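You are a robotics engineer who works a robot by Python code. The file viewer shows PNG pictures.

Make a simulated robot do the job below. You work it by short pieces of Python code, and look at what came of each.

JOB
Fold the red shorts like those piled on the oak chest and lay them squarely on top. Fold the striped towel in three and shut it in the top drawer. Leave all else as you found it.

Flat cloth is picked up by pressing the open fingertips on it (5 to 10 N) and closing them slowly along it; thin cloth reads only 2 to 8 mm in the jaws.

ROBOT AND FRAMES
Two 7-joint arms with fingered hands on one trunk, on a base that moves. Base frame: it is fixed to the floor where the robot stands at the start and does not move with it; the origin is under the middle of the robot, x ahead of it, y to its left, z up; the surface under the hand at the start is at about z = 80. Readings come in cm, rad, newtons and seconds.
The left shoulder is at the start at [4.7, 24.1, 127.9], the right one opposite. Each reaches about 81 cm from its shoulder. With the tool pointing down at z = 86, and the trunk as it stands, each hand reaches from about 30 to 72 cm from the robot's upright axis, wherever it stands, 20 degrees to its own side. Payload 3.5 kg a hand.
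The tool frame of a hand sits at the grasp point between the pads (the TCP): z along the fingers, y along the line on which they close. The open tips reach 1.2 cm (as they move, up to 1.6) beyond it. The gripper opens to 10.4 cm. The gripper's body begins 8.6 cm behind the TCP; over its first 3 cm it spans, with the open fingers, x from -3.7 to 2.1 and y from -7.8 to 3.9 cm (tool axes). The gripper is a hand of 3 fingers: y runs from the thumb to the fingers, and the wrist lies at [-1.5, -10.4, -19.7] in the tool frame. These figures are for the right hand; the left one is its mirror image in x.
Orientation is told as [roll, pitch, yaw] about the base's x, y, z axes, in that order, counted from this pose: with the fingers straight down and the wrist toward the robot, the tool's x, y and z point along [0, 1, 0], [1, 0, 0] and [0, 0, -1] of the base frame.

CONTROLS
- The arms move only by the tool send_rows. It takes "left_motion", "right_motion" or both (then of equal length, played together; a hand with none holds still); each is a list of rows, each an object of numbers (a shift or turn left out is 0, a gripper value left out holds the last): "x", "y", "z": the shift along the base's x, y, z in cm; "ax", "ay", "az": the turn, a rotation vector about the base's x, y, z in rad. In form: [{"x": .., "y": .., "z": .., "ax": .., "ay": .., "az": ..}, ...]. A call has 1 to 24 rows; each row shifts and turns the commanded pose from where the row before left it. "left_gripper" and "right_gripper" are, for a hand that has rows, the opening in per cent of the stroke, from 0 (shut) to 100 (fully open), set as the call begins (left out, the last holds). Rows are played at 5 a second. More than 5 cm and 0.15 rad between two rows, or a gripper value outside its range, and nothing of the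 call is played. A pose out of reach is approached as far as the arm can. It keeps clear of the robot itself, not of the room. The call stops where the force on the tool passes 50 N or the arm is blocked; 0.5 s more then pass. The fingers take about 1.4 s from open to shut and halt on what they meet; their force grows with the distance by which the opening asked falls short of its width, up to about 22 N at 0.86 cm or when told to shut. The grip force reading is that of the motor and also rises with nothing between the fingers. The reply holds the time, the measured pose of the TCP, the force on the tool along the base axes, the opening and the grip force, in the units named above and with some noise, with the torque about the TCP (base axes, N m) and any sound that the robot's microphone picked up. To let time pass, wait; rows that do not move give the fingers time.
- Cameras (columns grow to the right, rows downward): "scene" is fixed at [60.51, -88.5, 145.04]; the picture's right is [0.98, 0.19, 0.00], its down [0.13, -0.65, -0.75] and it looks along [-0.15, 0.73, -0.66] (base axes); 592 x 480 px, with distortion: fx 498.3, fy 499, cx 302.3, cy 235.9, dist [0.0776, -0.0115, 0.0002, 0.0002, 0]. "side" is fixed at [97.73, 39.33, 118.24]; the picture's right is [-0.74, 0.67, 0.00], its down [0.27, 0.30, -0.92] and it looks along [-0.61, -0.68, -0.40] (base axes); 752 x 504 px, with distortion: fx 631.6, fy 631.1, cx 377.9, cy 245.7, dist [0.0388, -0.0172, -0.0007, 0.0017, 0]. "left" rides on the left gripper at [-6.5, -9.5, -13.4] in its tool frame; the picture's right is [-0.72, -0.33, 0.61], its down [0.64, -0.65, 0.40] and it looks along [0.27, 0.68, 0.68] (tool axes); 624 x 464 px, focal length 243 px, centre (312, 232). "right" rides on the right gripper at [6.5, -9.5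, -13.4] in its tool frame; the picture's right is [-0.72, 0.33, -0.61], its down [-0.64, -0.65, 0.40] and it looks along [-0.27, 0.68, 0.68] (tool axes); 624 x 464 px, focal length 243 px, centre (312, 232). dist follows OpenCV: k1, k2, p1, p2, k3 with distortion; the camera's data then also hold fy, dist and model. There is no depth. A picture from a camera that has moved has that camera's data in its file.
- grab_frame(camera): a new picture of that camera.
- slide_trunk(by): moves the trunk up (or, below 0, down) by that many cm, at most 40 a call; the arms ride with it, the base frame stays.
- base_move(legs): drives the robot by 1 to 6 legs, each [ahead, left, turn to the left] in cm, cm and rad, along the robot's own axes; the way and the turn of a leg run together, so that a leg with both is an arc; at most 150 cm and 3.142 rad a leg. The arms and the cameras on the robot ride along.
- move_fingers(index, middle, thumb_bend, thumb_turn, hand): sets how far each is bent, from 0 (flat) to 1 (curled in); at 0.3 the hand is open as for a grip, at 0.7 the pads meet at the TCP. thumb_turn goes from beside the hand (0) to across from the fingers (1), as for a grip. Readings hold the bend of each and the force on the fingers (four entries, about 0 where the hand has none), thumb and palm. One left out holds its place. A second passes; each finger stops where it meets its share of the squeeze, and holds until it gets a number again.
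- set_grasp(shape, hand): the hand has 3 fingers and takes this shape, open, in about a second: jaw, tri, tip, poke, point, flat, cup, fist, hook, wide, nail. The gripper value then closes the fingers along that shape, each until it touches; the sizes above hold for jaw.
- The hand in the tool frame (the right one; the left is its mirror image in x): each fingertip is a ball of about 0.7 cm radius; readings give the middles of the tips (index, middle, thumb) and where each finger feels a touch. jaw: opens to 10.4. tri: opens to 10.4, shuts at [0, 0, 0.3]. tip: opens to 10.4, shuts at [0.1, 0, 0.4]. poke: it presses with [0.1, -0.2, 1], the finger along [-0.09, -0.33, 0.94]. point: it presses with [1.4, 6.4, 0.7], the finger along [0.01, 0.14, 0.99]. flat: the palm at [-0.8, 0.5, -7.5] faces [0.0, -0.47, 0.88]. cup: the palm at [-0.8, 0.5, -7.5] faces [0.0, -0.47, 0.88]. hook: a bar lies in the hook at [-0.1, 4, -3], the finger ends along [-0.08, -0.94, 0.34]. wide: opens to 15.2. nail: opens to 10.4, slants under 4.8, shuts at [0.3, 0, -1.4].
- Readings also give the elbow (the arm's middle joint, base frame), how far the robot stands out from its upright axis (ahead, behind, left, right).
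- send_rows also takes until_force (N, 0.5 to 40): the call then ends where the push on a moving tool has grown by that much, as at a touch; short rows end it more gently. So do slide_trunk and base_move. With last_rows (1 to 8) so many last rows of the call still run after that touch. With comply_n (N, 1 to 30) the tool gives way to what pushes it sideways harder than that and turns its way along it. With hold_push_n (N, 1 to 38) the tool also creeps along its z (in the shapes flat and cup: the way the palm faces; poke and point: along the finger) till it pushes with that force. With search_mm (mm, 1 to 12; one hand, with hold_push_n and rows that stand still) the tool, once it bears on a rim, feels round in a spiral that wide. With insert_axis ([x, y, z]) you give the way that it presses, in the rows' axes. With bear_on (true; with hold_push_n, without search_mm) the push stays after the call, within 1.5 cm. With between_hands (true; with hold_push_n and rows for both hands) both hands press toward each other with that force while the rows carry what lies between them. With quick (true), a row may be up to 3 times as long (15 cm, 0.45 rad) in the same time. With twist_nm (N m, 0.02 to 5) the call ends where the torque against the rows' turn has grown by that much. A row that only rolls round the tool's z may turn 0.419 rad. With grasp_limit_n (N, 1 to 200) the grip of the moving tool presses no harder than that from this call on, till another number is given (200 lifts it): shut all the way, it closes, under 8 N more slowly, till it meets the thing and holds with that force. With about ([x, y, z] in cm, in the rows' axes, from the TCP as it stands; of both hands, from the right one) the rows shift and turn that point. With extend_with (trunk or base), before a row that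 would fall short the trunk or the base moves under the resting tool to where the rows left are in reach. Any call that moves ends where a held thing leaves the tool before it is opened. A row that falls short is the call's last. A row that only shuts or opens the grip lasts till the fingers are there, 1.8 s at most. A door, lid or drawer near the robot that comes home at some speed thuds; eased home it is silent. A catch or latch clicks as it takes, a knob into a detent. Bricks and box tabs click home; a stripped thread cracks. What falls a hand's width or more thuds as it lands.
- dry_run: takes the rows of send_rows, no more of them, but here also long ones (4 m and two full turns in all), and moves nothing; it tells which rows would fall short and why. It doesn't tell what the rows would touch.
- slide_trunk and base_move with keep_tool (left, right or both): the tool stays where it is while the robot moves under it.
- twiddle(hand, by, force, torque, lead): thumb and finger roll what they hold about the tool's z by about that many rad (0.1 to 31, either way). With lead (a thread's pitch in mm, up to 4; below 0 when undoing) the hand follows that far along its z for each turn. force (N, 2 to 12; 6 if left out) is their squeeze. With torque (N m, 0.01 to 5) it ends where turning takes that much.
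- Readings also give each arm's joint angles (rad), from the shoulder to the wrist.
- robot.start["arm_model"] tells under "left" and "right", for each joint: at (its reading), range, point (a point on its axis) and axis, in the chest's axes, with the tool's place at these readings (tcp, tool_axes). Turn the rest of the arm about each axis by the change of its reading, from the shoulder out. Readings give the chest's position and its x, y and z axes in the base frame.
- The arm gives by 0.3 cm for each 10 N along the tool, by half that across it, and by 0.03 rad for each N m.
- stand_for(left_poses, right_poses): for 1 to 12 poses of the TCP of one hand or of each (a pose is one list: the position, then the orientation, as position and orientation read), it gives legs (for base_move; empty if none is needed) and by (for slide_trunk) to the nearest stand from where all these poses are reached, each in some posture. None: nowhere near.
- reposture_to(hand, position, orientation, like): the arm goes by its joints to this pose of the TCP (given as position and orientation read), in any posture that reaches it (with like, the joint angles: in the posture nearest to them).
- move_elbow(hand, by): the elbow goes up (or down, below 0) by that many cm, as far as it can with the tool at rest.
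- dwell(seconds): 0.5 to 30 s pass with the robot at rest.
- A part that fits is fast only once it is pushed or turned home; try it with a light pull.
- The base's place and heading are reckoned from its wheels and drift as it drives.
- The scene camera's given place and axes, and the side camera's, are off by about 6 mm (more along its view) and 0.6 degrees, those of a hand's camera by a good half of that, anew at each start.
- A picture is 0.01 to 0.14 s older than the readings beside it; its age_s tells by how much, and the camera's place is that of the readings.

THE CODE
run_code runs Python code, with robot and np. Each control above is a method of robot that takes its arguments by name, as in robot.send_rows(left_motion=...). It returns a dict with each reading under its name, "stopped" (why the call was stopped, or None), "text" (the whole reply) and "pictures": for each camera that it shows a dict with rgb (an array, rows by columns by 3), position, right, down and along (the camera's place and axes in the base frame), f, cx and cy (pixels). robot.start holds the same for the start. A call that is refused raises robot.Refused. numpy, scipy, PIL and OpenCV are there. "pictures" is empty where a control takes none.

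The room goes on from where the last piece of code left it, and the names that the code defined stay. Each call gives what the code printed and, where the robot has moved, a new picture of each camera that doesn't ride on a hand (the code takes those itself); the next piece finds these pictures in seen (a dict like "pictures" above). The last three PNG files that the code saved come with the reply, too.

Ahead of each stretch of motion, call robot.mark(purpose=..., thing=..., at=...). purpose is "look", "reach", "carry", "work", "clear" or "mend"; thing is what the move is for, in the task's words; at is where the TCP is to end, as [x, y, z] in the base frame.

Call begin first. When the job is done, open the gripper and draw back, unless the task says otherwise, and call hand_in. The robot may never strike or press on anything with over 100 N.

Request:
begin()

```text
The code runs in /workdir/runs/start0.
clock: 0.0
left_position: [46.28, 9.77, 104.94]
left_orientation: [0.002, 0.0, 0.002]
left_wrist_force: [0.4, -0.2, 0.0]
left_moment: [-0.02, -0.02, 0.01]
left_width: 10.38
left_grip_force: 0.1
left_shape: jaw
left_bend: [0.3, 0.3, 0.3, 0.97]
left_finger forces: [0.1, 0.0, 0.0, 0.0, 0.0, 0.0]
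left_fingertips: [[-0.6, 5.8, 0.32], [1.14, 5.91, 0.42], [-0.04, -5.91, 0.2]]
left_joint angles: [0.634, 0.054, -0.51, 2.105, 0.005, -2.0, 0.515]
left_elbow: [22.81, 24.13, 103.6]
right_position: [38.19, -24.15, 103.08]
right_orientation: [-0.001, 0.0, 0.001]
right_wrist_force: [-0.5, 1.0, 0.1]
right_moment: [0.0, 0.03, -0.01]
right_width: 10.36
right_grip_force: 0.1
right_shape: jaw
right_bend: [0.3, 0.3, 0.3, 0.97]
right_finger forces: [0.0, 0.0, 0.0, 0.1, 0.0, 0.0]
right_fingertips: [[0.64, 5.73, 0.35], [-1.14, 5.87, 0.4], [-0.08, -5.87, 0.21]]
right_joint angles: [0.269, 0.333, -0.072, 2.51, 0.293, -2.0, 0.34]
right_elbow: [13.16, -33.62, 100.38]
trunk travel left (down, up): [-37.5, 37.9]
robot x, y, heading: [-0.09, -0.03, -0.004]
stands out: [53.9, 24.0, 31.0, 39.8]
chest position: [2.66, 0.07, 128.11]
chest axes: [[0.9971, 0.0, -0.0755], [0.0, 1.0, 0.0], [0.0755, 0.0, 0.9971]]
at 0 s; pictures: scene, side
```

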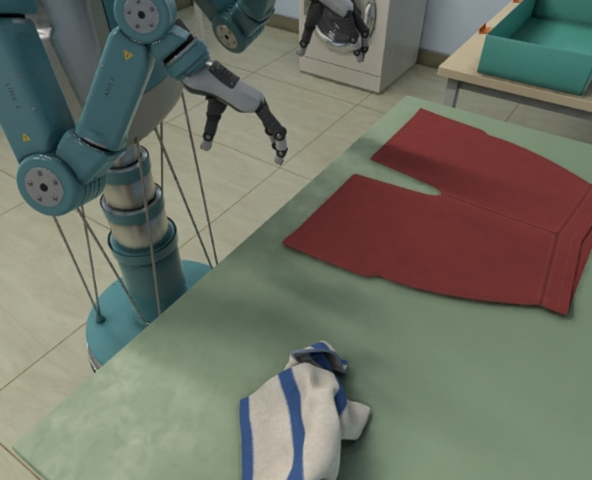

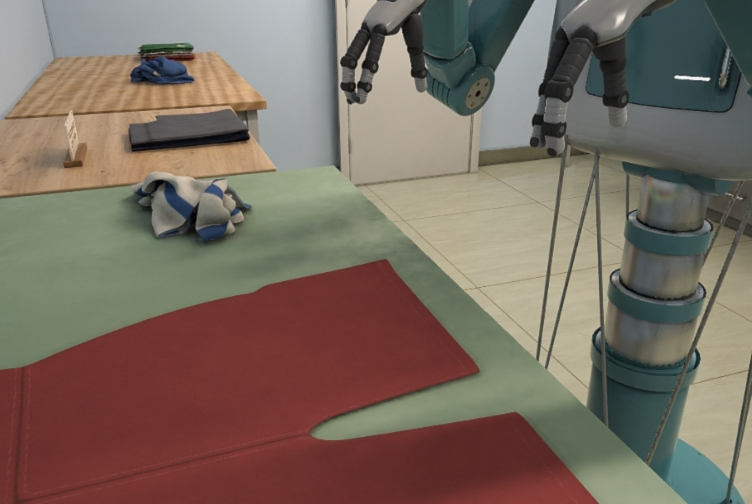

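```python
from PIL import Image
import cv2, json
print(robot.start.keys())
print(robot.start['arm_model'])
P={}
for c in ['left','right','scene','side']:
    r=robot.grab_frame(camera=c)
    P[c]=r['pictures'][c]
    print(c,{k:v for k,v in P[c].items() if k!='rgb'})
def sv(p,name,s=2):
    im=Image.fromarray(p['rgb'] if isinstance(p,dict) else p)
    im=im.resize((int(im.width*s),int(im.height*s)),Image.LANCZOS); im.save(name)
sv(P['left'],'l.png');sv(P['right'],'r.png');sv(P['side'],'s.png')
```

```text
dict_keys(['stopped', 'text', 'clock', 'left_position', 'left_orientation', 'left_wrist_force', 'left_moment', 'left_width', 'left_grip_force', 'left_shape', 'left_bend', 'left_finger forces', 'left_fingertips', 'left_joint angles', 'left_elbow', 'right_position', 'right_orientation', 'right_wrist_force', 'right_moment', 'right_width', 'right_grip_force', 'right_shape', 'right_bend', 'right_finger forces', 'right_fingertips', 'right_joint angles', 'right_elbow', 'trunk travel left (down, up)', 'robot x, y, heading', 'stands out', 'chest position', 'chest axes', 'pictures', 'arm_model'])
{'left': {'at': [0.63286, 0.05445, -0.50999, 2.10487, 0.00454, -2.00102, 0.51452], 'range': [[-1.15192, 2.96706], [-0.40143, 2.56563], [-2.56563, 2.56563], [0.03491, 2.51327], [-2.86234, 2.86234], [-2.00713, 2.00713], [-3.00197, 3.00197]], 'point': [[2.0, 17.35, 0.0], [2.0, 24.05, 0.0], [7.34, 24.54, -7.28], [21.88, 24.29, -22.86], [27.23, 19.73, -16.68], [33.26, 11.26, -0.86], [36.89, 11.26, -4.99]], 'axis': [[0.0, -1.0, 0.0], [0.8063, 0.0, 0.5914], [-0.5906, -0.0544, 0.8052], [-0.3655, -0.8715, -0.327], [-0.3186, 0.4473, -0.8357], [-0.3694, -0.8705, -0.3251], [-0.6605, -0.0001, 0.7508]], 'slides': [False, False, False, False, False, False, False], 'tcp': [45.17, 9.75, -19.74], 'tool_axes':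 [[-0.0001, 1.0, 0.0], [0.9971, 0.0001, 0.0756], [0.0756, 0.0, -0.9971]]}, 'right': {'at': [0.26808, 0.33301, -0.07103, 2.50996, 0.29287, -1.9998, 0.33982], 'range': [[-1.15192, 2.96706], [-0.40143, 2.56563], [-2.56563, 2.56563], [0.03491, 2.51327], [-2.86234, 2.86234], [-2.00713, 2.00713], [-3.00197, 3.00197]], 'point': [[2.0, -17.35, 0.0], [2.0, -24.05, 0.0], [4.27, -27.01, -8.25], [12.33, -33.72, -26.79], [18.29, -31.42, -19.95], [25.29, -25.67, -3.32], [28.92, -25.67, -7.45]], 'axis': [[0.0, -1.0, 0.0], [-0.9643, 0.0, -0.2649], [0.2504, -0.3269, -0.9113], [-0.018, -0.9427, 0.3333], [0.3694, 0.3035, 0.8783], [0.251, -0.9426, 0.2201], [0.66, 0.0004, -0.7513]], 'slides': [False, False, False, False, False, False, False], 'tcp': [37.18, -24.16, -22.21], 'tool_axes': [[-0.0006, 1.0, 0.0], [0.9972, 0.0006, 0.0749], [0.0749, 0.0, -0.9972]]}}
left {'position': array([ 36.8 ,   3.08, 118.42]), 'right': array([-0.3263, -0.719 , -0.6137]), 'down': array([-0.6526,  0.6411, -0.404 ]), 'along': array([ 0.6838,  0.2685, -0.6784]), 'f': 243.1, 'cx': 312.0, 'cy': 232.0, 'age_s': 0.029}
right {'position': array([ 28.57, -17.53, 116.52]), 'right': array([ 0.3258, -0.7197,  0.6131]), 'down': array([-0.6536, -0.64  , -0.404 ]), 'along': array([ 0.6832, -0.269 , -0.679 ]), 'f': 243.1, 'cx': 312.0, 'cy': 232.0, 'age_s': 0.043}
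scene {'position': array([ 60.51, -88.5 , 145.04]), 'right': array([0.9809, 0.1946, 0.    ]), 'down': array([ 0.1293, -0.6516, -0.7474]), 'along': array([-0.1455,  0.7332, -0.6643]), 'f': 498.3, 'cx': 302.3, 'cy': 235.9, 'fy': 499.0, 'dist': array([ 0.0776, -0.0115,  0.0002,  0.0002,  0.    ]), 'model': 'radial', 'age_s': 0.088}
side {'position': array([ 97.73,  39.33, 118.24]), 'right': array([-0.7445,  0.6677,  0.    ]), 'down': array([ 0.2664,  0.2971, -0.9169]), 'along': array([-0.6122, -0.6826, -0.399 ]), 'f': 631.6, 'cx': 377.9, 'cy': 245.7, 'fy': 631.1, 'dist': array([ 0.0388, -0.0172, -0.0007,  0.0017,  0.    ]), 'model': 'radial', 'age_s': 0.064}
at 0 s; pictures: l.png, r.png, s.png
```

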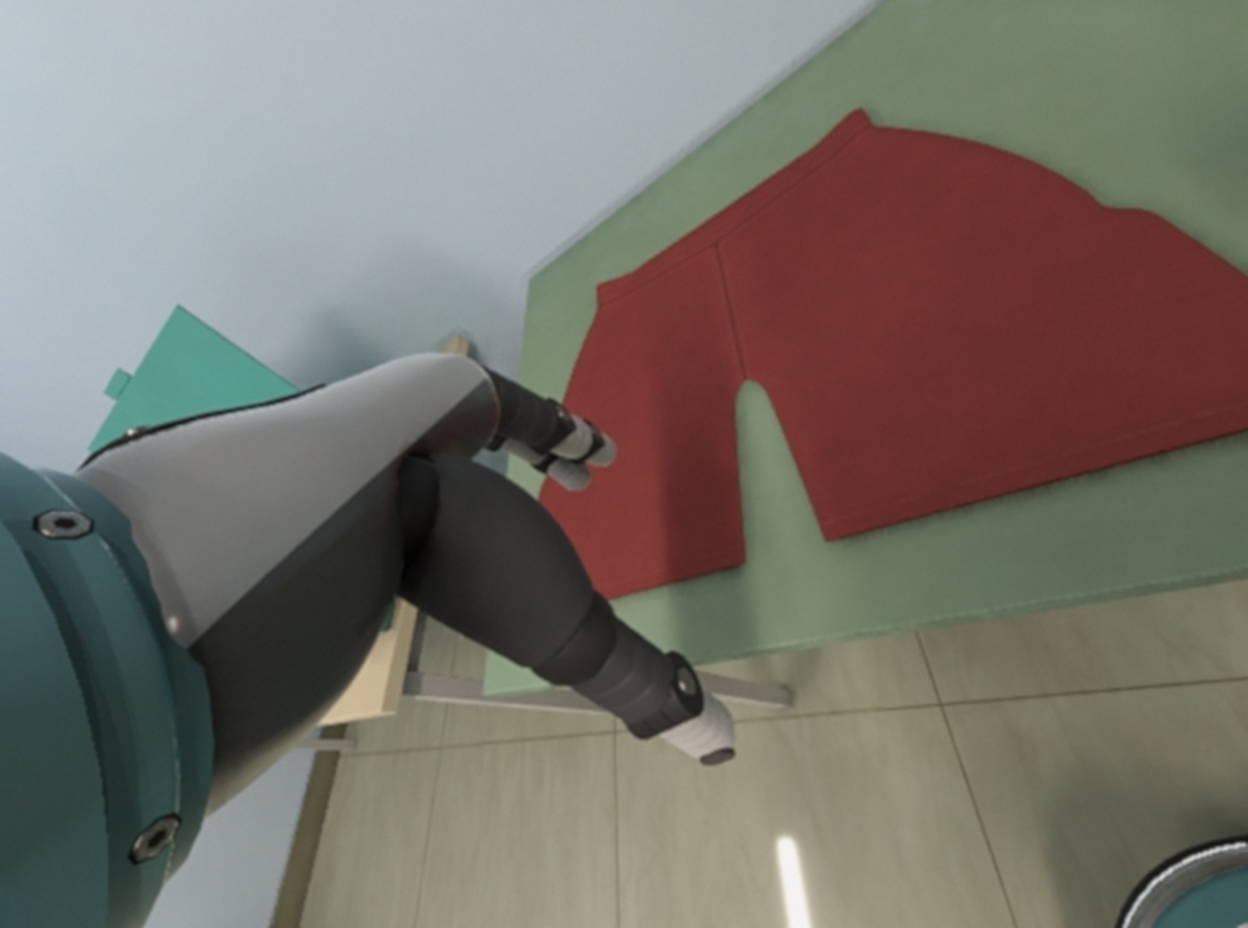

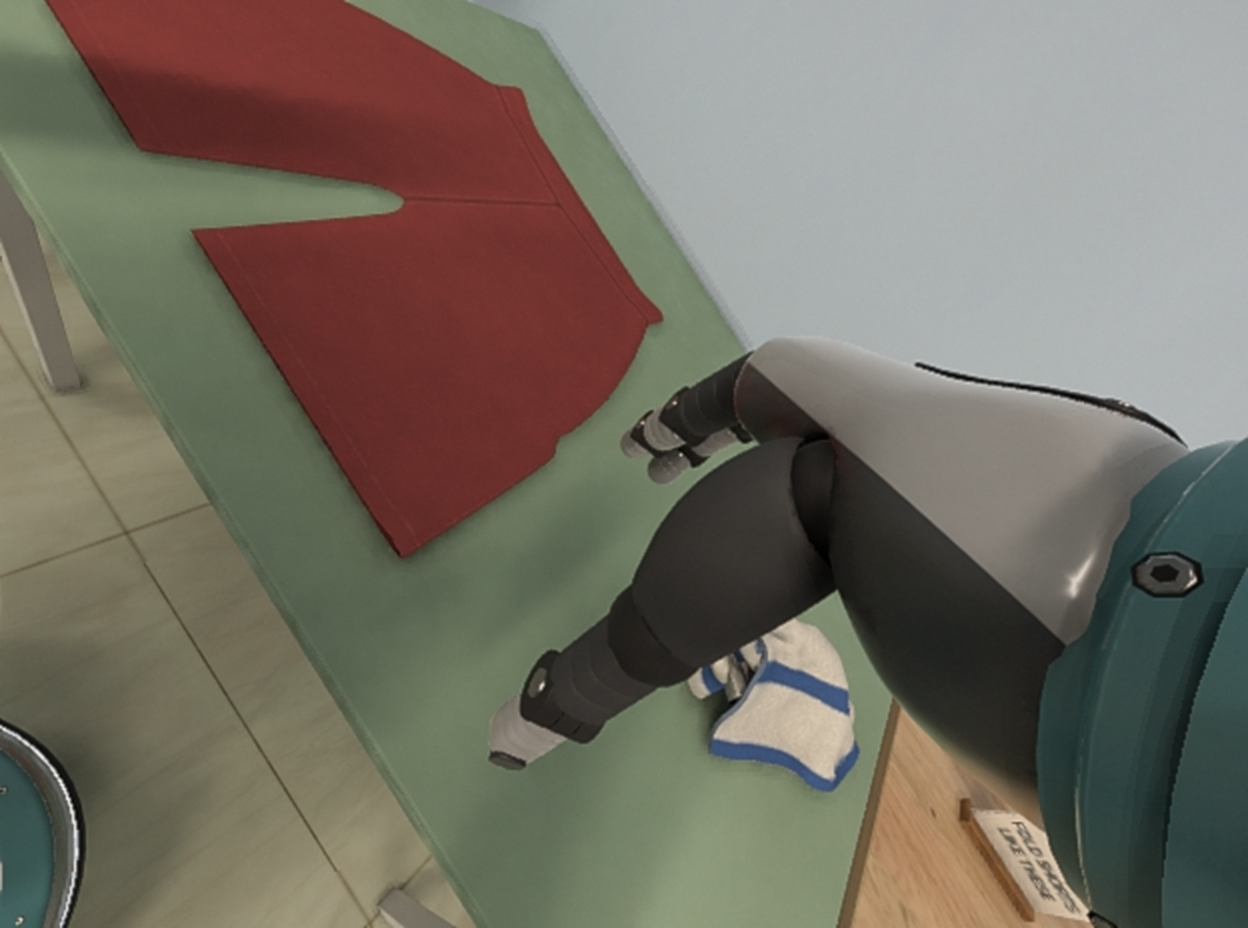

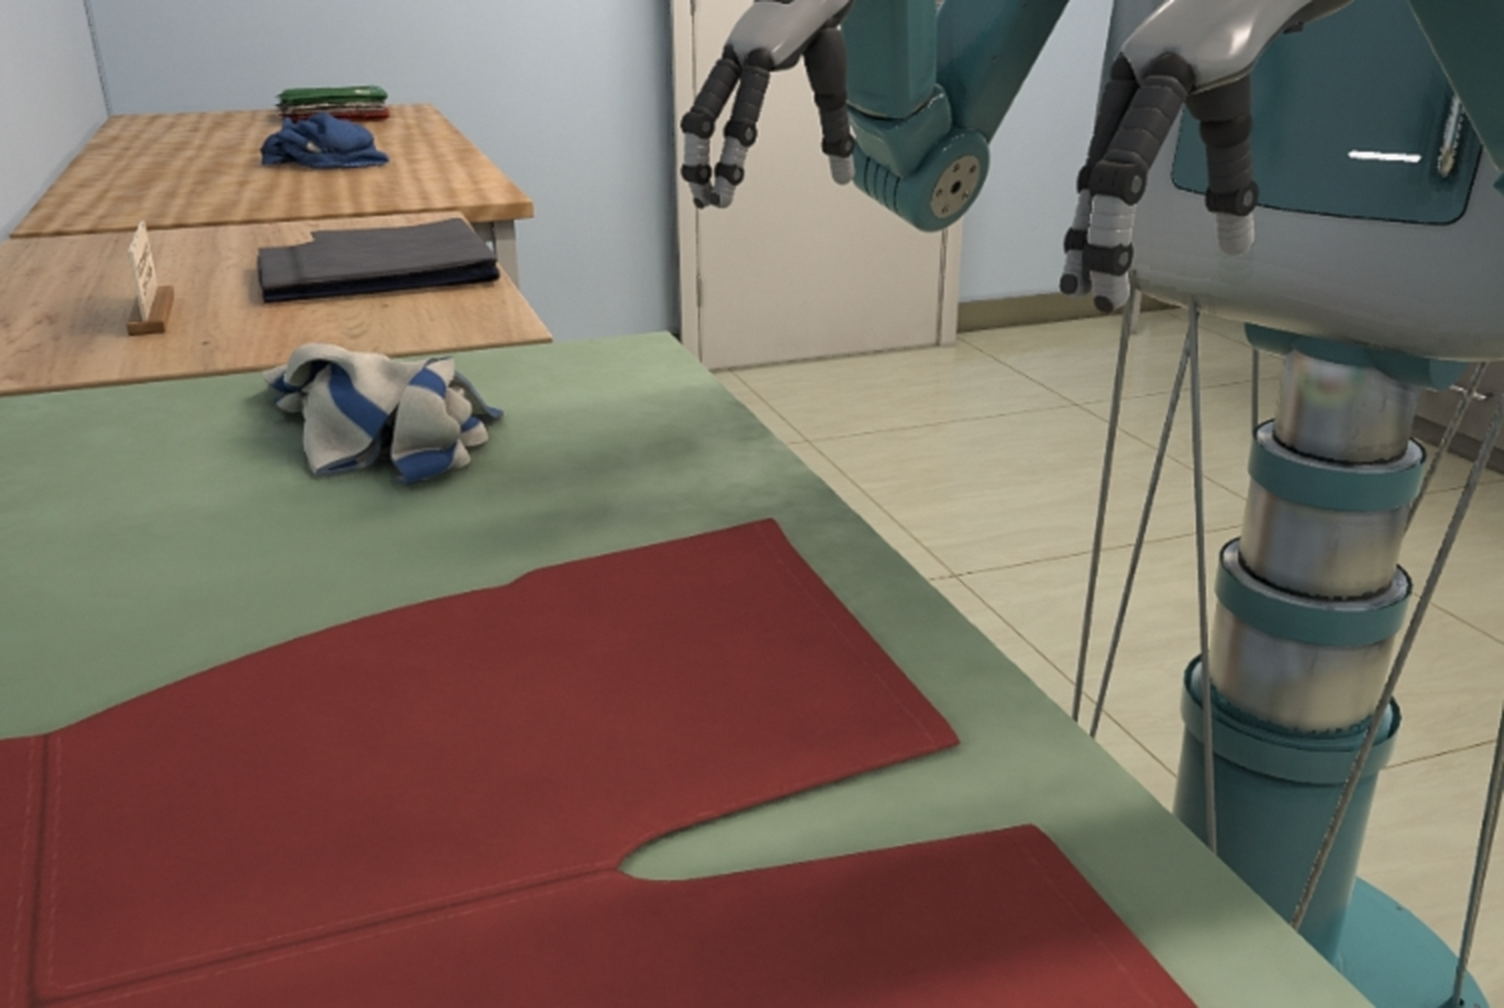

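```python
def K(p):
    return np.array([[p['f'],0,p['cx']],[0,p.get('fy',p['f']),p['cy']],[0,0,1.]])
def Rm(p): return np.array([p['right'],p['down'],p['along']],float)
def proj(p,X):
    X=np.atleast_2d(np.array(X,float)); c=(X-p['position'])@Rm(p).T
    x=c[:,0]/c[:,2];y=c[:,1]/c[:,2]
    if 'dist' in p:
        k1,k2,p1,p2,k3=p['dist'];r2=x*x+y*y;rad=1+k1*r2+k2*r2*r2+k3*r2**3
        bad=r2>1.5
        x,y=x*rad+2*p1*x*y+p2*(r2+2*x*x),y*rad+p1*(r2+2*y*y)+2*p2*x*y
        x[bad]=1e3
    u=x*p['f']+p['cx'];v=y*p.get('fy',p['f'])+p['cy']
    u[c[:,2]<=0]=-1e4
    return np.stack([u,v],1)
def ray(p,uv):
    uv=np.atleast_2d(np.array(uv,float))
    n=cv2.undistortPoints(uv.reshape(-1,1,2),K(p),np.array(p.get('dist',np.zeros(5)),float)).reshape(-1,2)
    d=np.c_[n,np.ones(len(n))]@Rm(p)
    return d/np.linalg.norm(d,axis=1,keepdims=True)
def onz(p,uv,z):
    d=ray(p,uv);t=(z-p['position'][2])/d[:,2]
    return p['position']+d*t[:,None]
def tri(obs):
    A=np.zeros((3,3));b=np.zeros(3)
    for p,uv in obs:
        d=ray(p,uv)[0];M=np.eye(3)-np.outer(d,d);A+=M;b+=M@p['position']
    X=np.linalg.solve(A,b)
    return X,[float(np.linalg.norm(np.cross(X-p['position'],ray(p,uv)[0]))) for p,uv in obs]
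def top(p,z,xr,yr,s=8,grid=10):
    # picture: up = +x, left = +y
    xs=np.arange(xr[1],xr[0],-1/s);ys=np.arange(yr[1],yr[0],-1/s)
    Y,X=np.meshgrid(ys,xs)
    uv=proj(p,np.c_[X.ravel(),Y.ravel(),np.full(X.size,z)]).astype(np.float32)
    im=cv2.remap(p['rgb'],uv[:,0].reshape(X.shape),uv[:,1].reshape(X.shape),cv2.INTER_CUBIC)
    im=im.copy()
    if grid:
        ov=im.copy()
        for x in np.arange(np.ceil(xr[0]/grid)*grid,xr[1],grid):
            v=int(round((xr[1]-x)*s));cv2.line(ov,(0,v),(im.shape[1],v),(255,255,0),1);cv2.putText(im,str(int(x)),(2,v-2),0,0.45,(255,255,0),1);cv2.putText(ov,str(int(x)),(2,v-2),0,0.45,(255,255,0),1)
        for y in np.arange(np.ceil(yr[0]/grid)*grid,yr[1],grid):
            u=int(round((yr[1]-y)*s));cv2.line(ov,(u,0),(u,im.shape[0]),(255,255,0),1);cv2.putText(im,str(int(y)),(u+2,12),0,0.45,(255,255,0),1);cv2.putText(ov,str(int(y)),(u+2,12),0,0.45,(255,255,0),1)
        im=cv2.addWeighted(im,0.65,ov,0.35,0)
    return im
S0=P.copy()
ims=[top(P[c],80,(-30,120),(-130,70),4) for c in ['scene','side','left','right']]
Image.fromarray(np.vstack([np.hstack(ims[:2]),np.hstack(ims[2:])])).save('t.png')
sv(P['scene'],'sc.png',2)
im=Image.fromarray(P['side']['rgb']).crop((0,30,300,260)).resize((1500,1150),Image.LANCZOS);im.save('z.png')
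```

```text
at 0 s; pictures: t.png, sc.png, z.png
```

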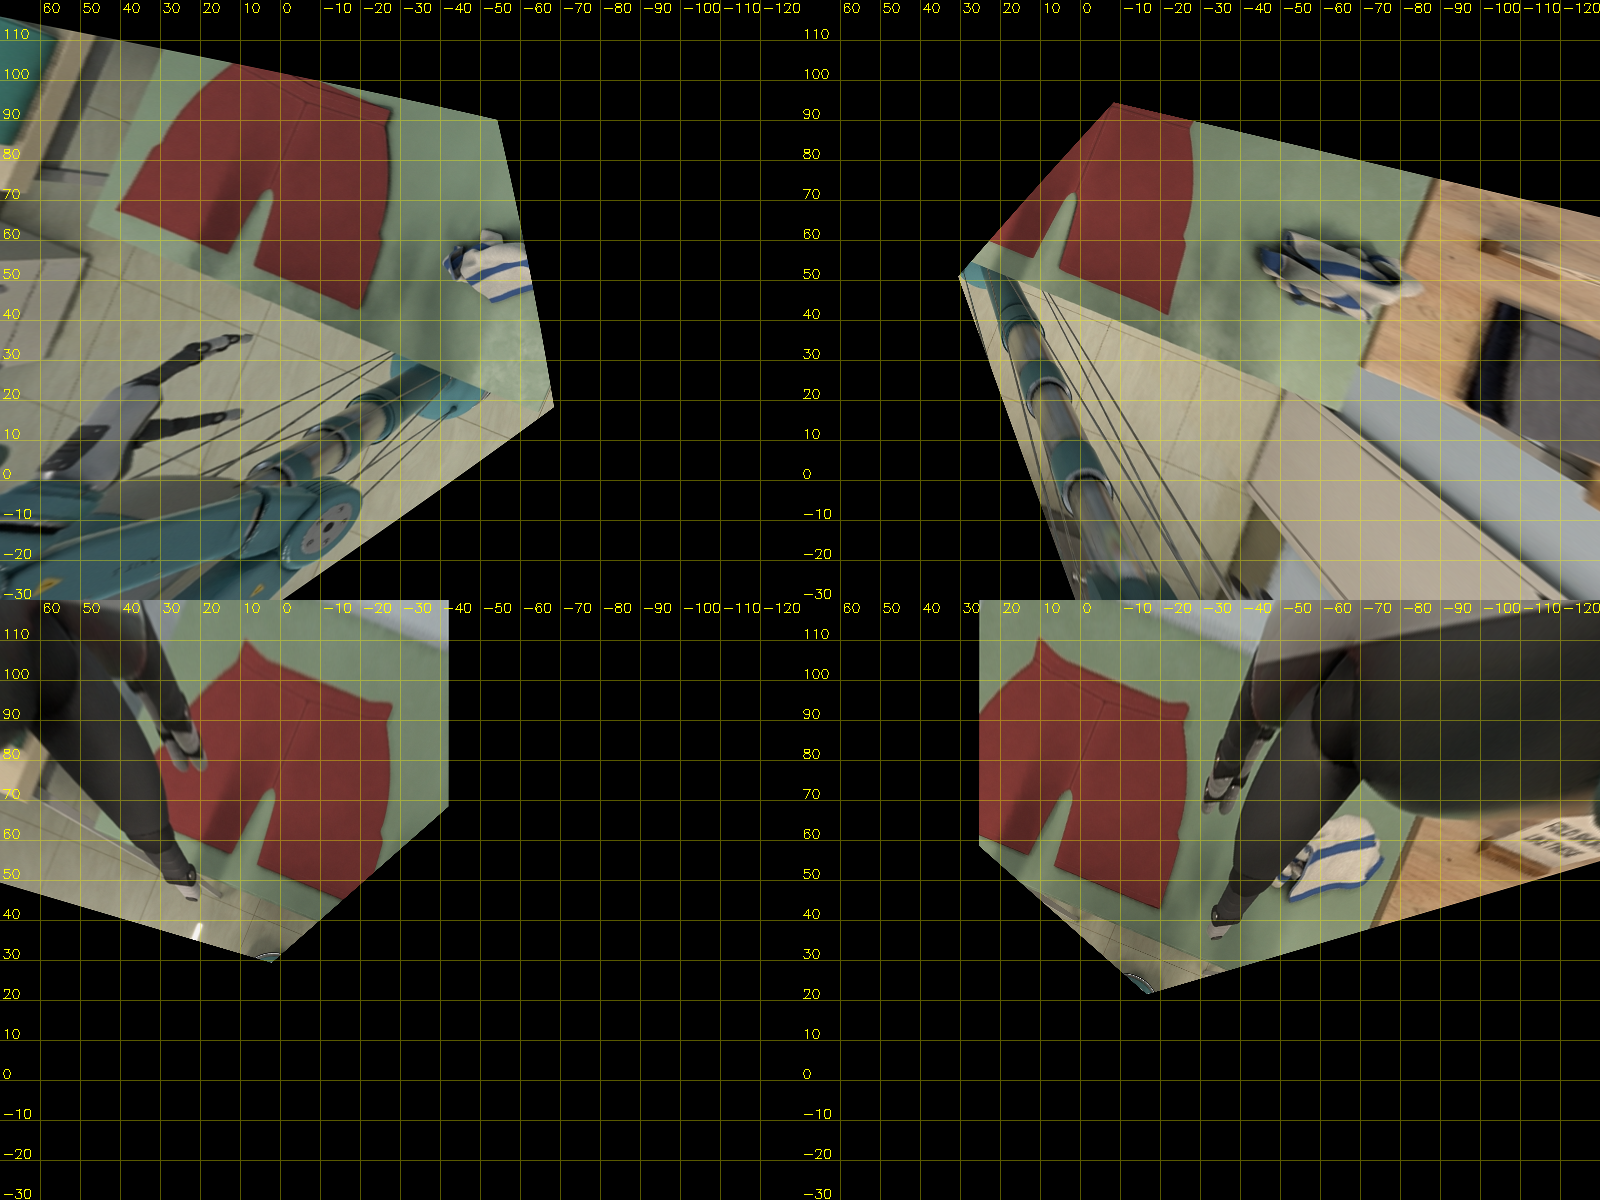

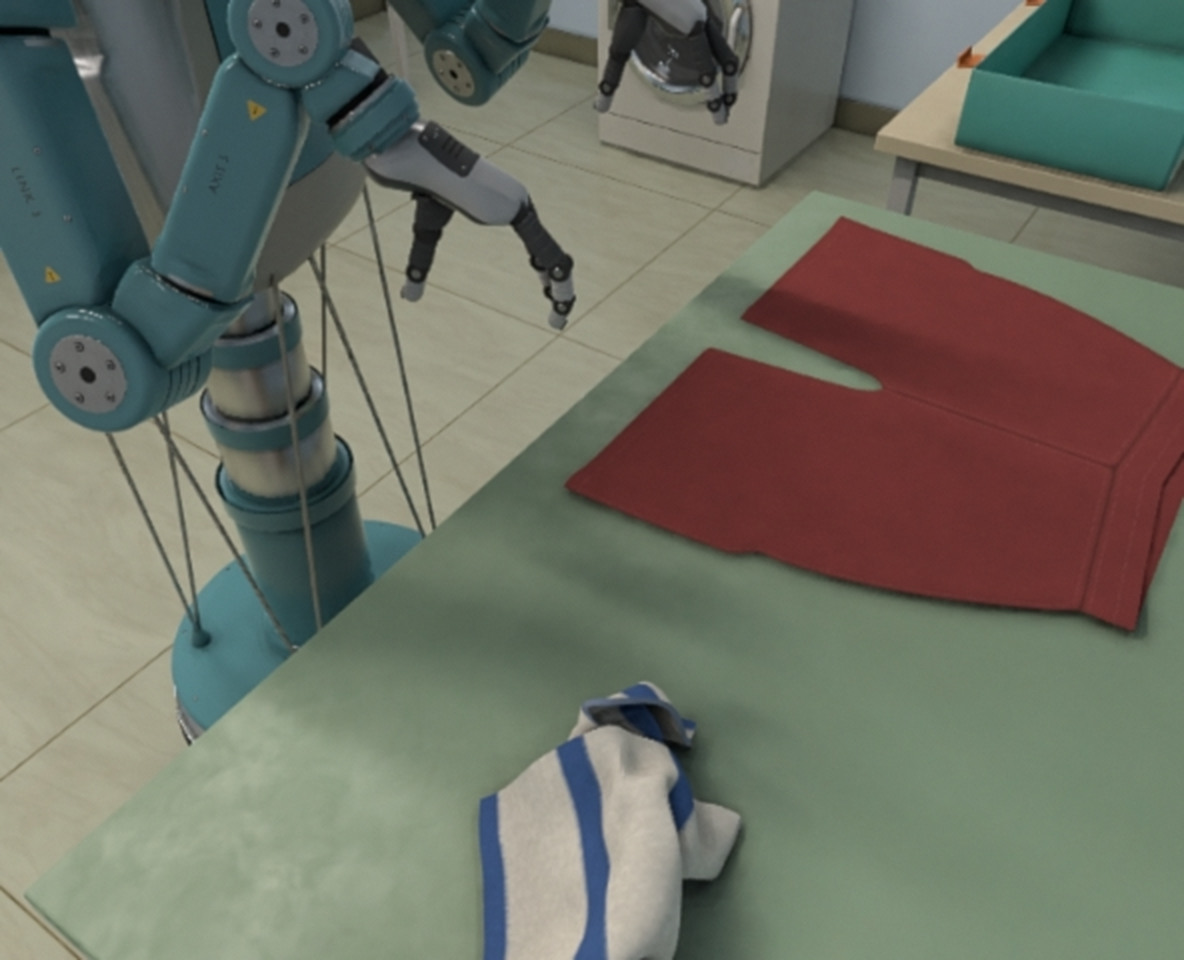

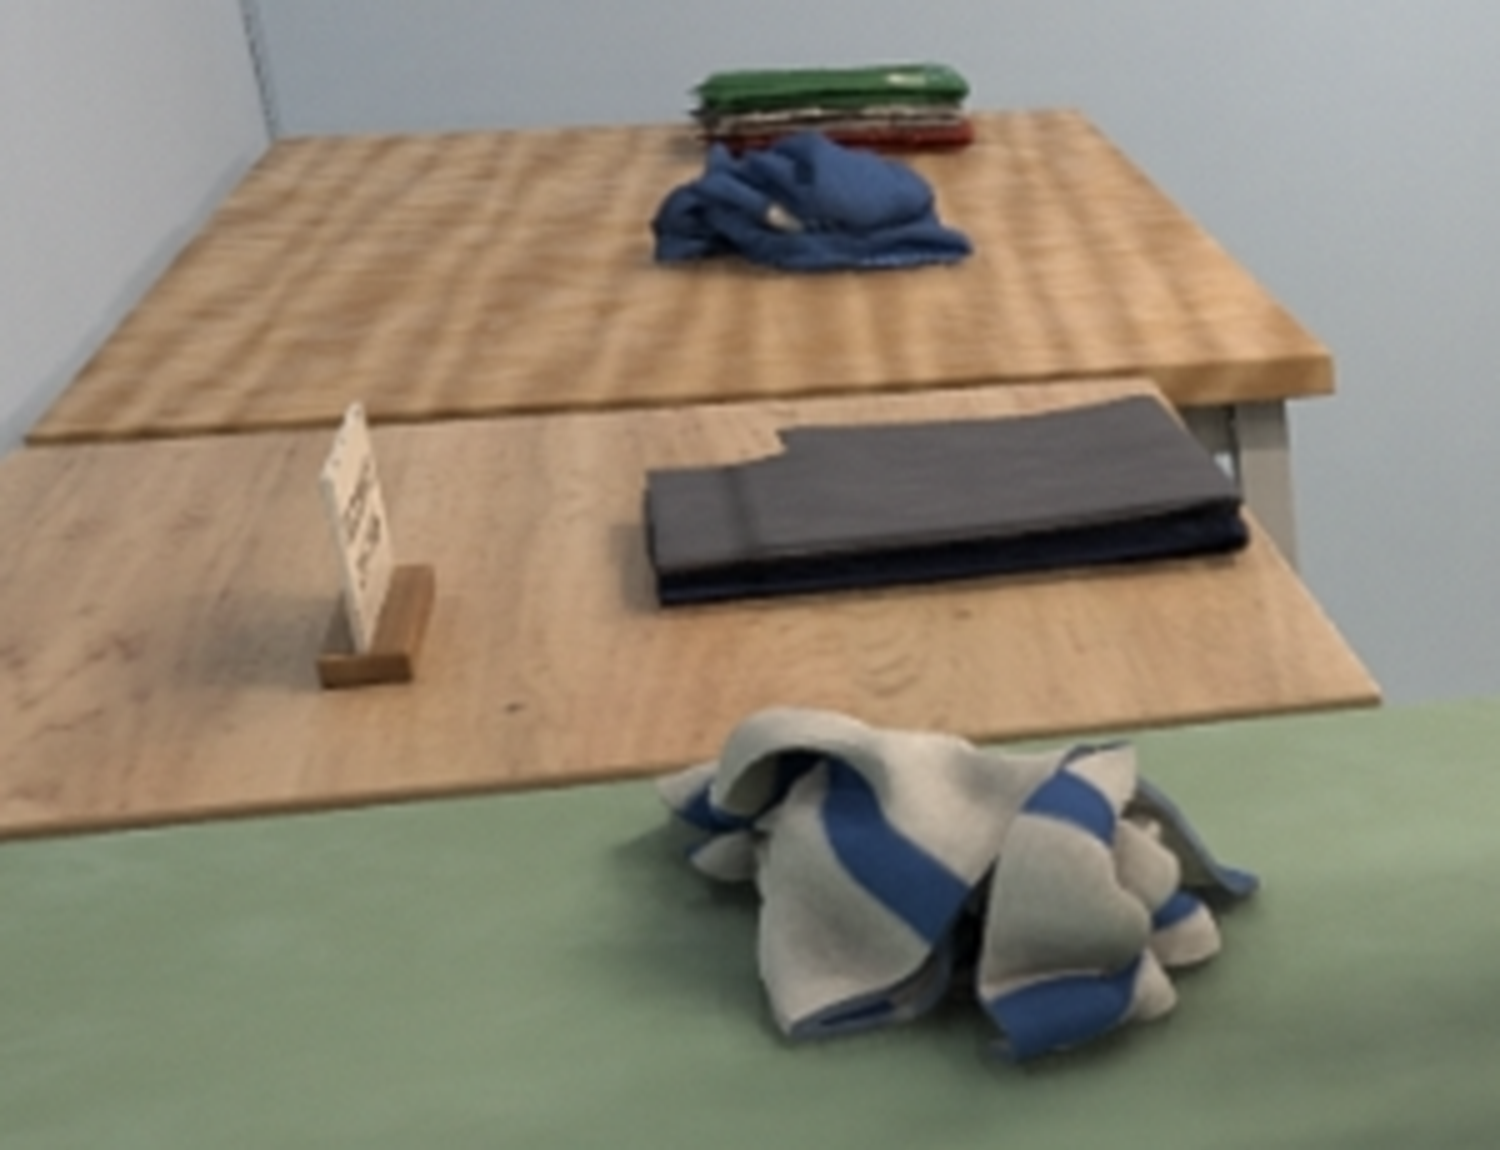

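```python
sc,sd,L,Rr=S0['scene'],S0['side'],S0['left'],S0['right']
h=lambda a:(a[0]/2,a[1]/2)
for n,o in {'hemR_out':[(sc,h((566,486))),(sd,h((773,519))),(Rr,h((403,557)))],
 'hemR_in':[(sc,h((709,348))),(sd,h((959,742))),(Rr,h((192,231))),(L,h((828,541)))],
 'hemL_in':[(sc,h((742,318))),(sd,h((1035,825))),(Rr,h((142,150))),(L,h((745,562)))],
 'crotch':[(sc,h((882,386))),(sd,h((619,868))),(Rr,h((404,202))),(L,h((749,379)))],
 'waistR':[(sc,h((1134,630))),(Rr,h((662,320))),(L,h((862,109)))],
 'tablecornerR':[(sc,h((25,895))),(sd,h((671,332)))]}.items():
    X,e=tri(o);print(n,X.round(1),np.round(e,2),[onz(p,uv,80)[0,:2].round(1) for p,uv in o])
a=onz(sc,h((25,895)),80)[0];b=onz(sc,h((812,191)),80)[0]
print(a,b,np.arctan2(b[0]-a[0],b[1]-a[1]))
```

```text
hemR_out [ 42.9 -19.9  80.7] [0.29 0.26 0.25] [array([ 43. , -19.5]), array([ 41.5, -21.5]), array([ 43. , -19.8])]
hemR_in [53.6  5.9 80.5] [0.25 0.12 0.43 0.19] [array([53.8,  6.4]), array([53. ,  5.3]), array([53.6,  6.5]), array([53.8,  5.7])]
hemL_in [56.4 12.4 80.5] [0.49 0.19 0.4  0.27] [array([56.9, 13.3]), array([55.6, 12. ]), array([56.4, 13. ]), array([56.6, 12.3])]
crotch [72.4  1.9 80.4] [0.45 0.12 0.38 0.29] [array([72.9,  2.8]), array([72. ,  1.4]), array([72.5,  2.3]), array([72.6,  1.7])]
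waistR [ 92.5 -27.4  80.3] [0.15 0.28 0.21] [array([ 92.5, -27.4]), array([ 93. , -27.2]), array([ 93. , -27.9])]
tablecornerR [ 17.  -64.4  79.8] [0.13 0.13] [array([ 17.4, -64.6]), array([ 17.3, -63.9])]
[ 17.35764577 -64.58494384  80.        ] [63.4641598  47.74682856 80.        ] 0.38948193920246
at 0 s; pictures: none, as the robot has not moved
```

```python
TH=-0.39
U=np.array([np.cos(TH),np.sin(TH),0]);V=np.array([-np.sin(TH),np.cos(TH),0]);Z=np.array([0,0,1.])
RT=np.array([U,V,Z]).T
def B(u,v=None,z=None):
    if v is None: return np.array(u,float)@RT.T
    return RT@np.array([u,v,z],float)
def T(X): return np.array(X,float)@RT
def topT(p,z,xr,yr,s=8,grid=10):
    q=dict(p)
    for k in ['position','right','down','along']: q[k]=T(p[k])
    return top(q,z,xr,yr,s,grid)
ims=[topT(S0[c],80.4,(30,120),(-70,80),6) for c in ['scene','side','left','right']]
Image.fromarray(np.vstack([np.hstack(ims[:2]),np.hstack(ims[2:])])).save('t.png')
Image.fromarray(np.hstack([topT(S0['side'],z,(30,110),(-120,-50),10) for z in (80,83)])).save('t2.png')
```

```text
at 0 s; pictures: t.png, t2.png
```

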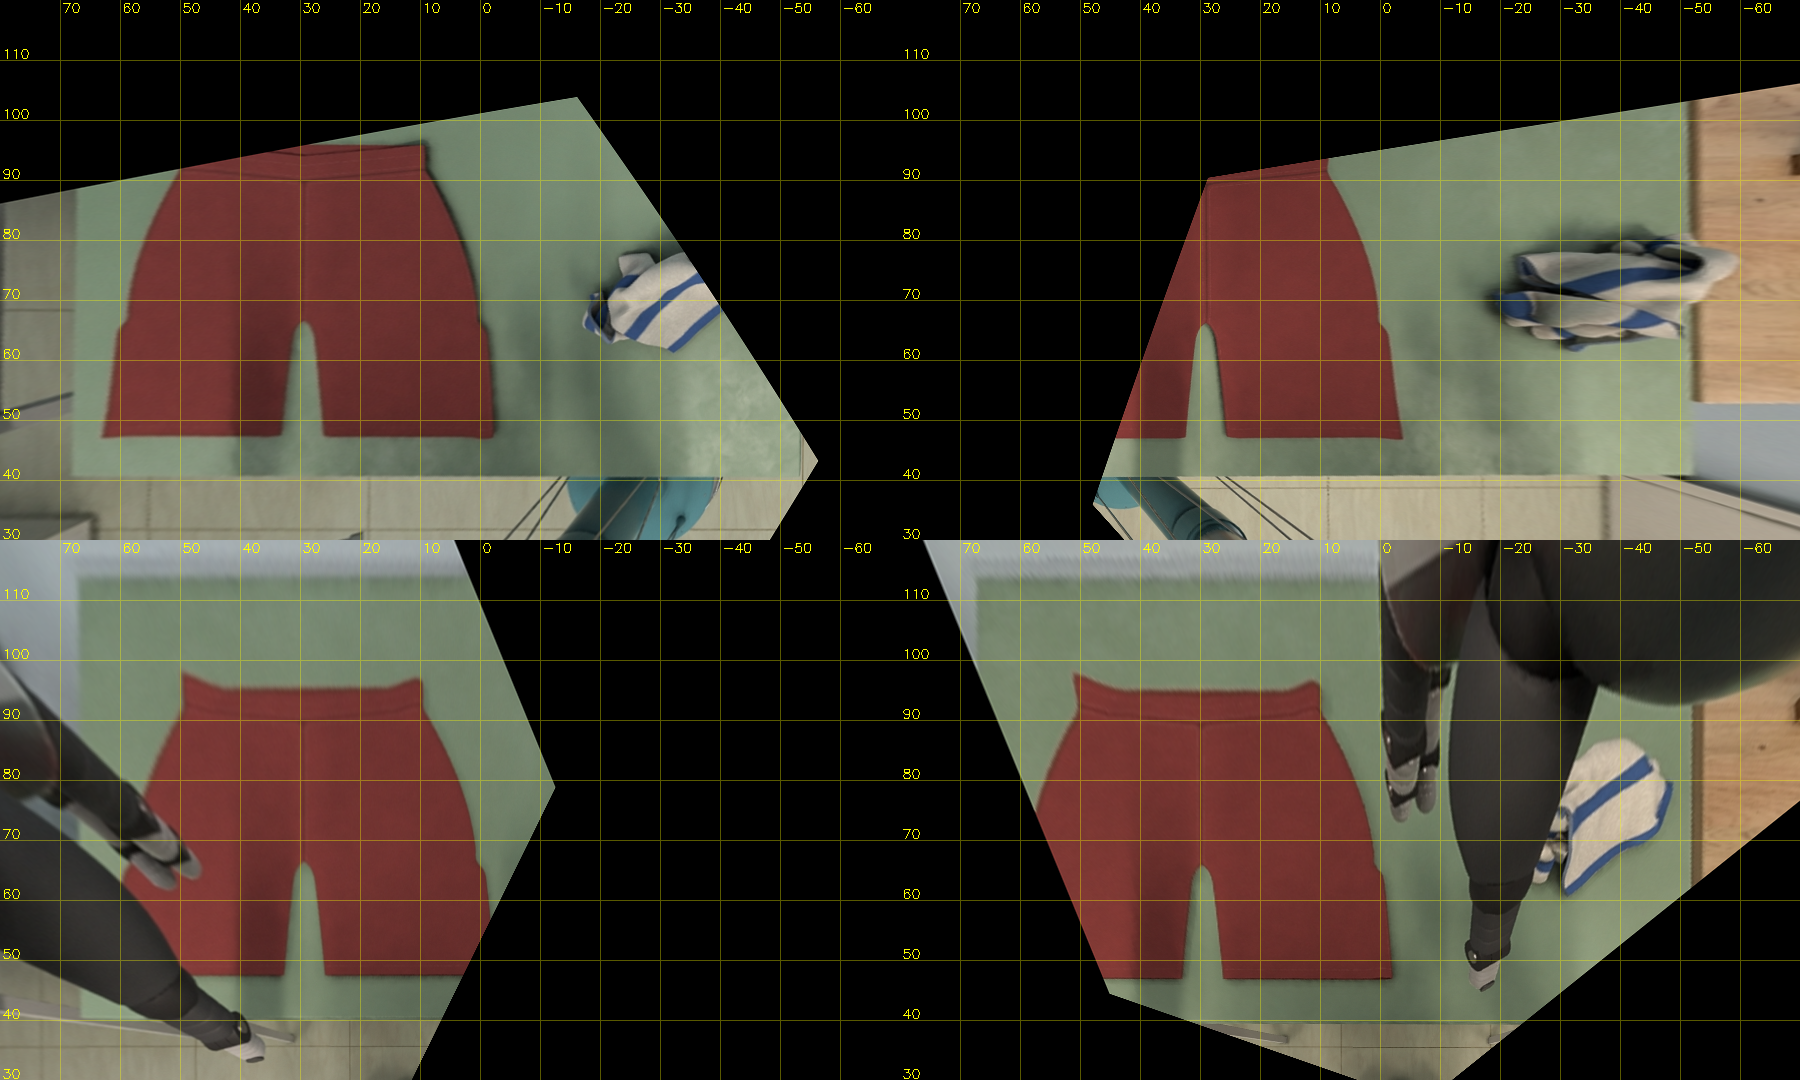

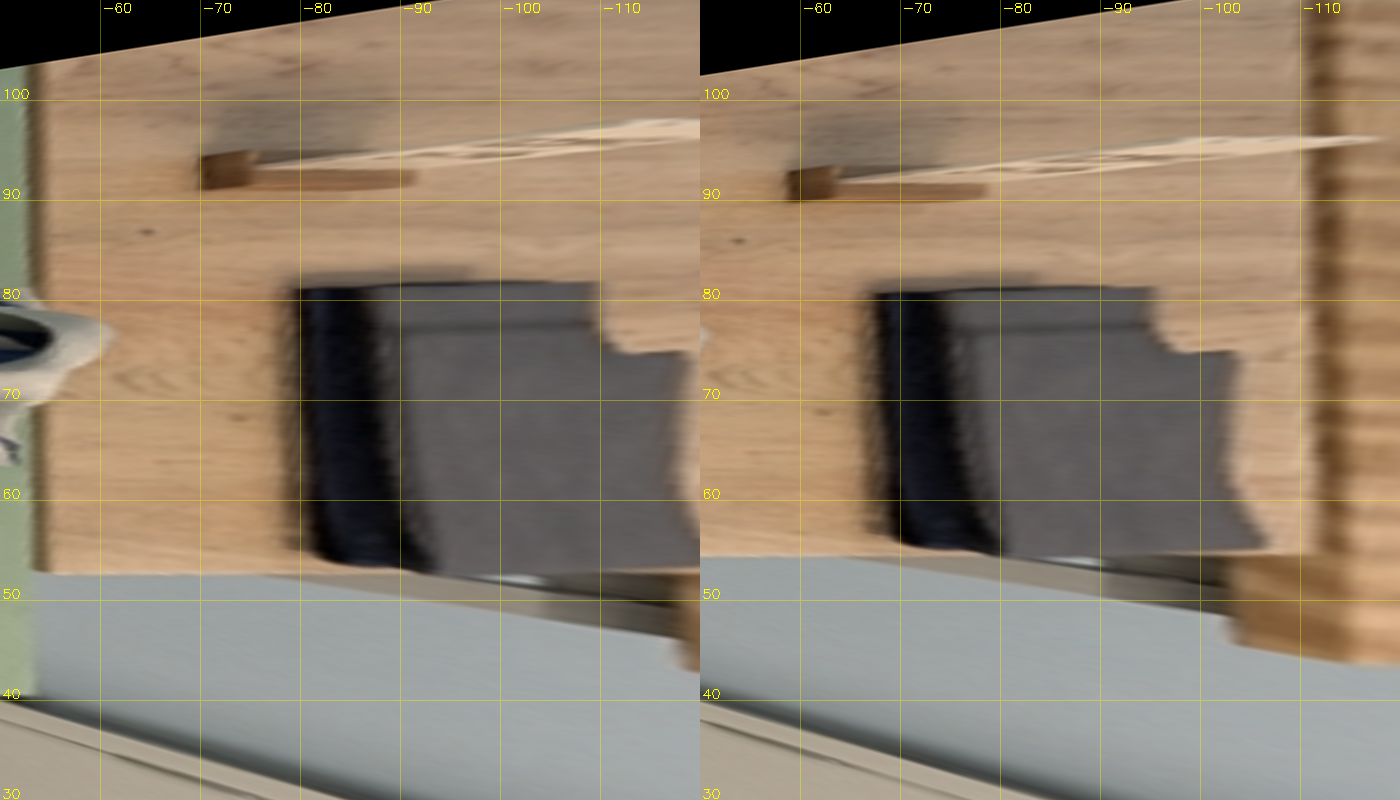

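```python
def avg(c,n=8):
    ps=[robot.grab_frame(camera=c)['pictures'][c] for i in range(n)]
    q=dict(ps[-1]);q['rgb']=np.mean([p['rgb'].astype(float) for p in ps],0).round().astype(np.uint8);return q
def crop(p,box,s,name,gamma=1.0):
    a=p['rgb'] if isinstance(p,dict) else p
    a=(255*(a/255.)**gamma).astype(np.uint8)
    im=Image.fromarray(a).crop(box);im=im.resize((int(im.width*s),int(im.height*s)),Image.BICUBIC);im.save(name)
sdA=avg('side',12)
crop(sdA,(115,95,265,165),10,'z.png',0.55)
crop(sdA,(120,160,270,250),9,'z2.png',0.8)
print(robot.grab_frame(camera='side')['clock'])
```

```text
Traceback (most recent call last):
  File "code5", line 12, in <module>
    print(robot.grab_frame(camera='side')['clock'])
          ~~~~~~~~~~~~~~~~~~~~~~~~~~~~~~~^^^^^^^^^
KeyError: 'clock'
at 0 s; pictures: z.png, z2.png
```

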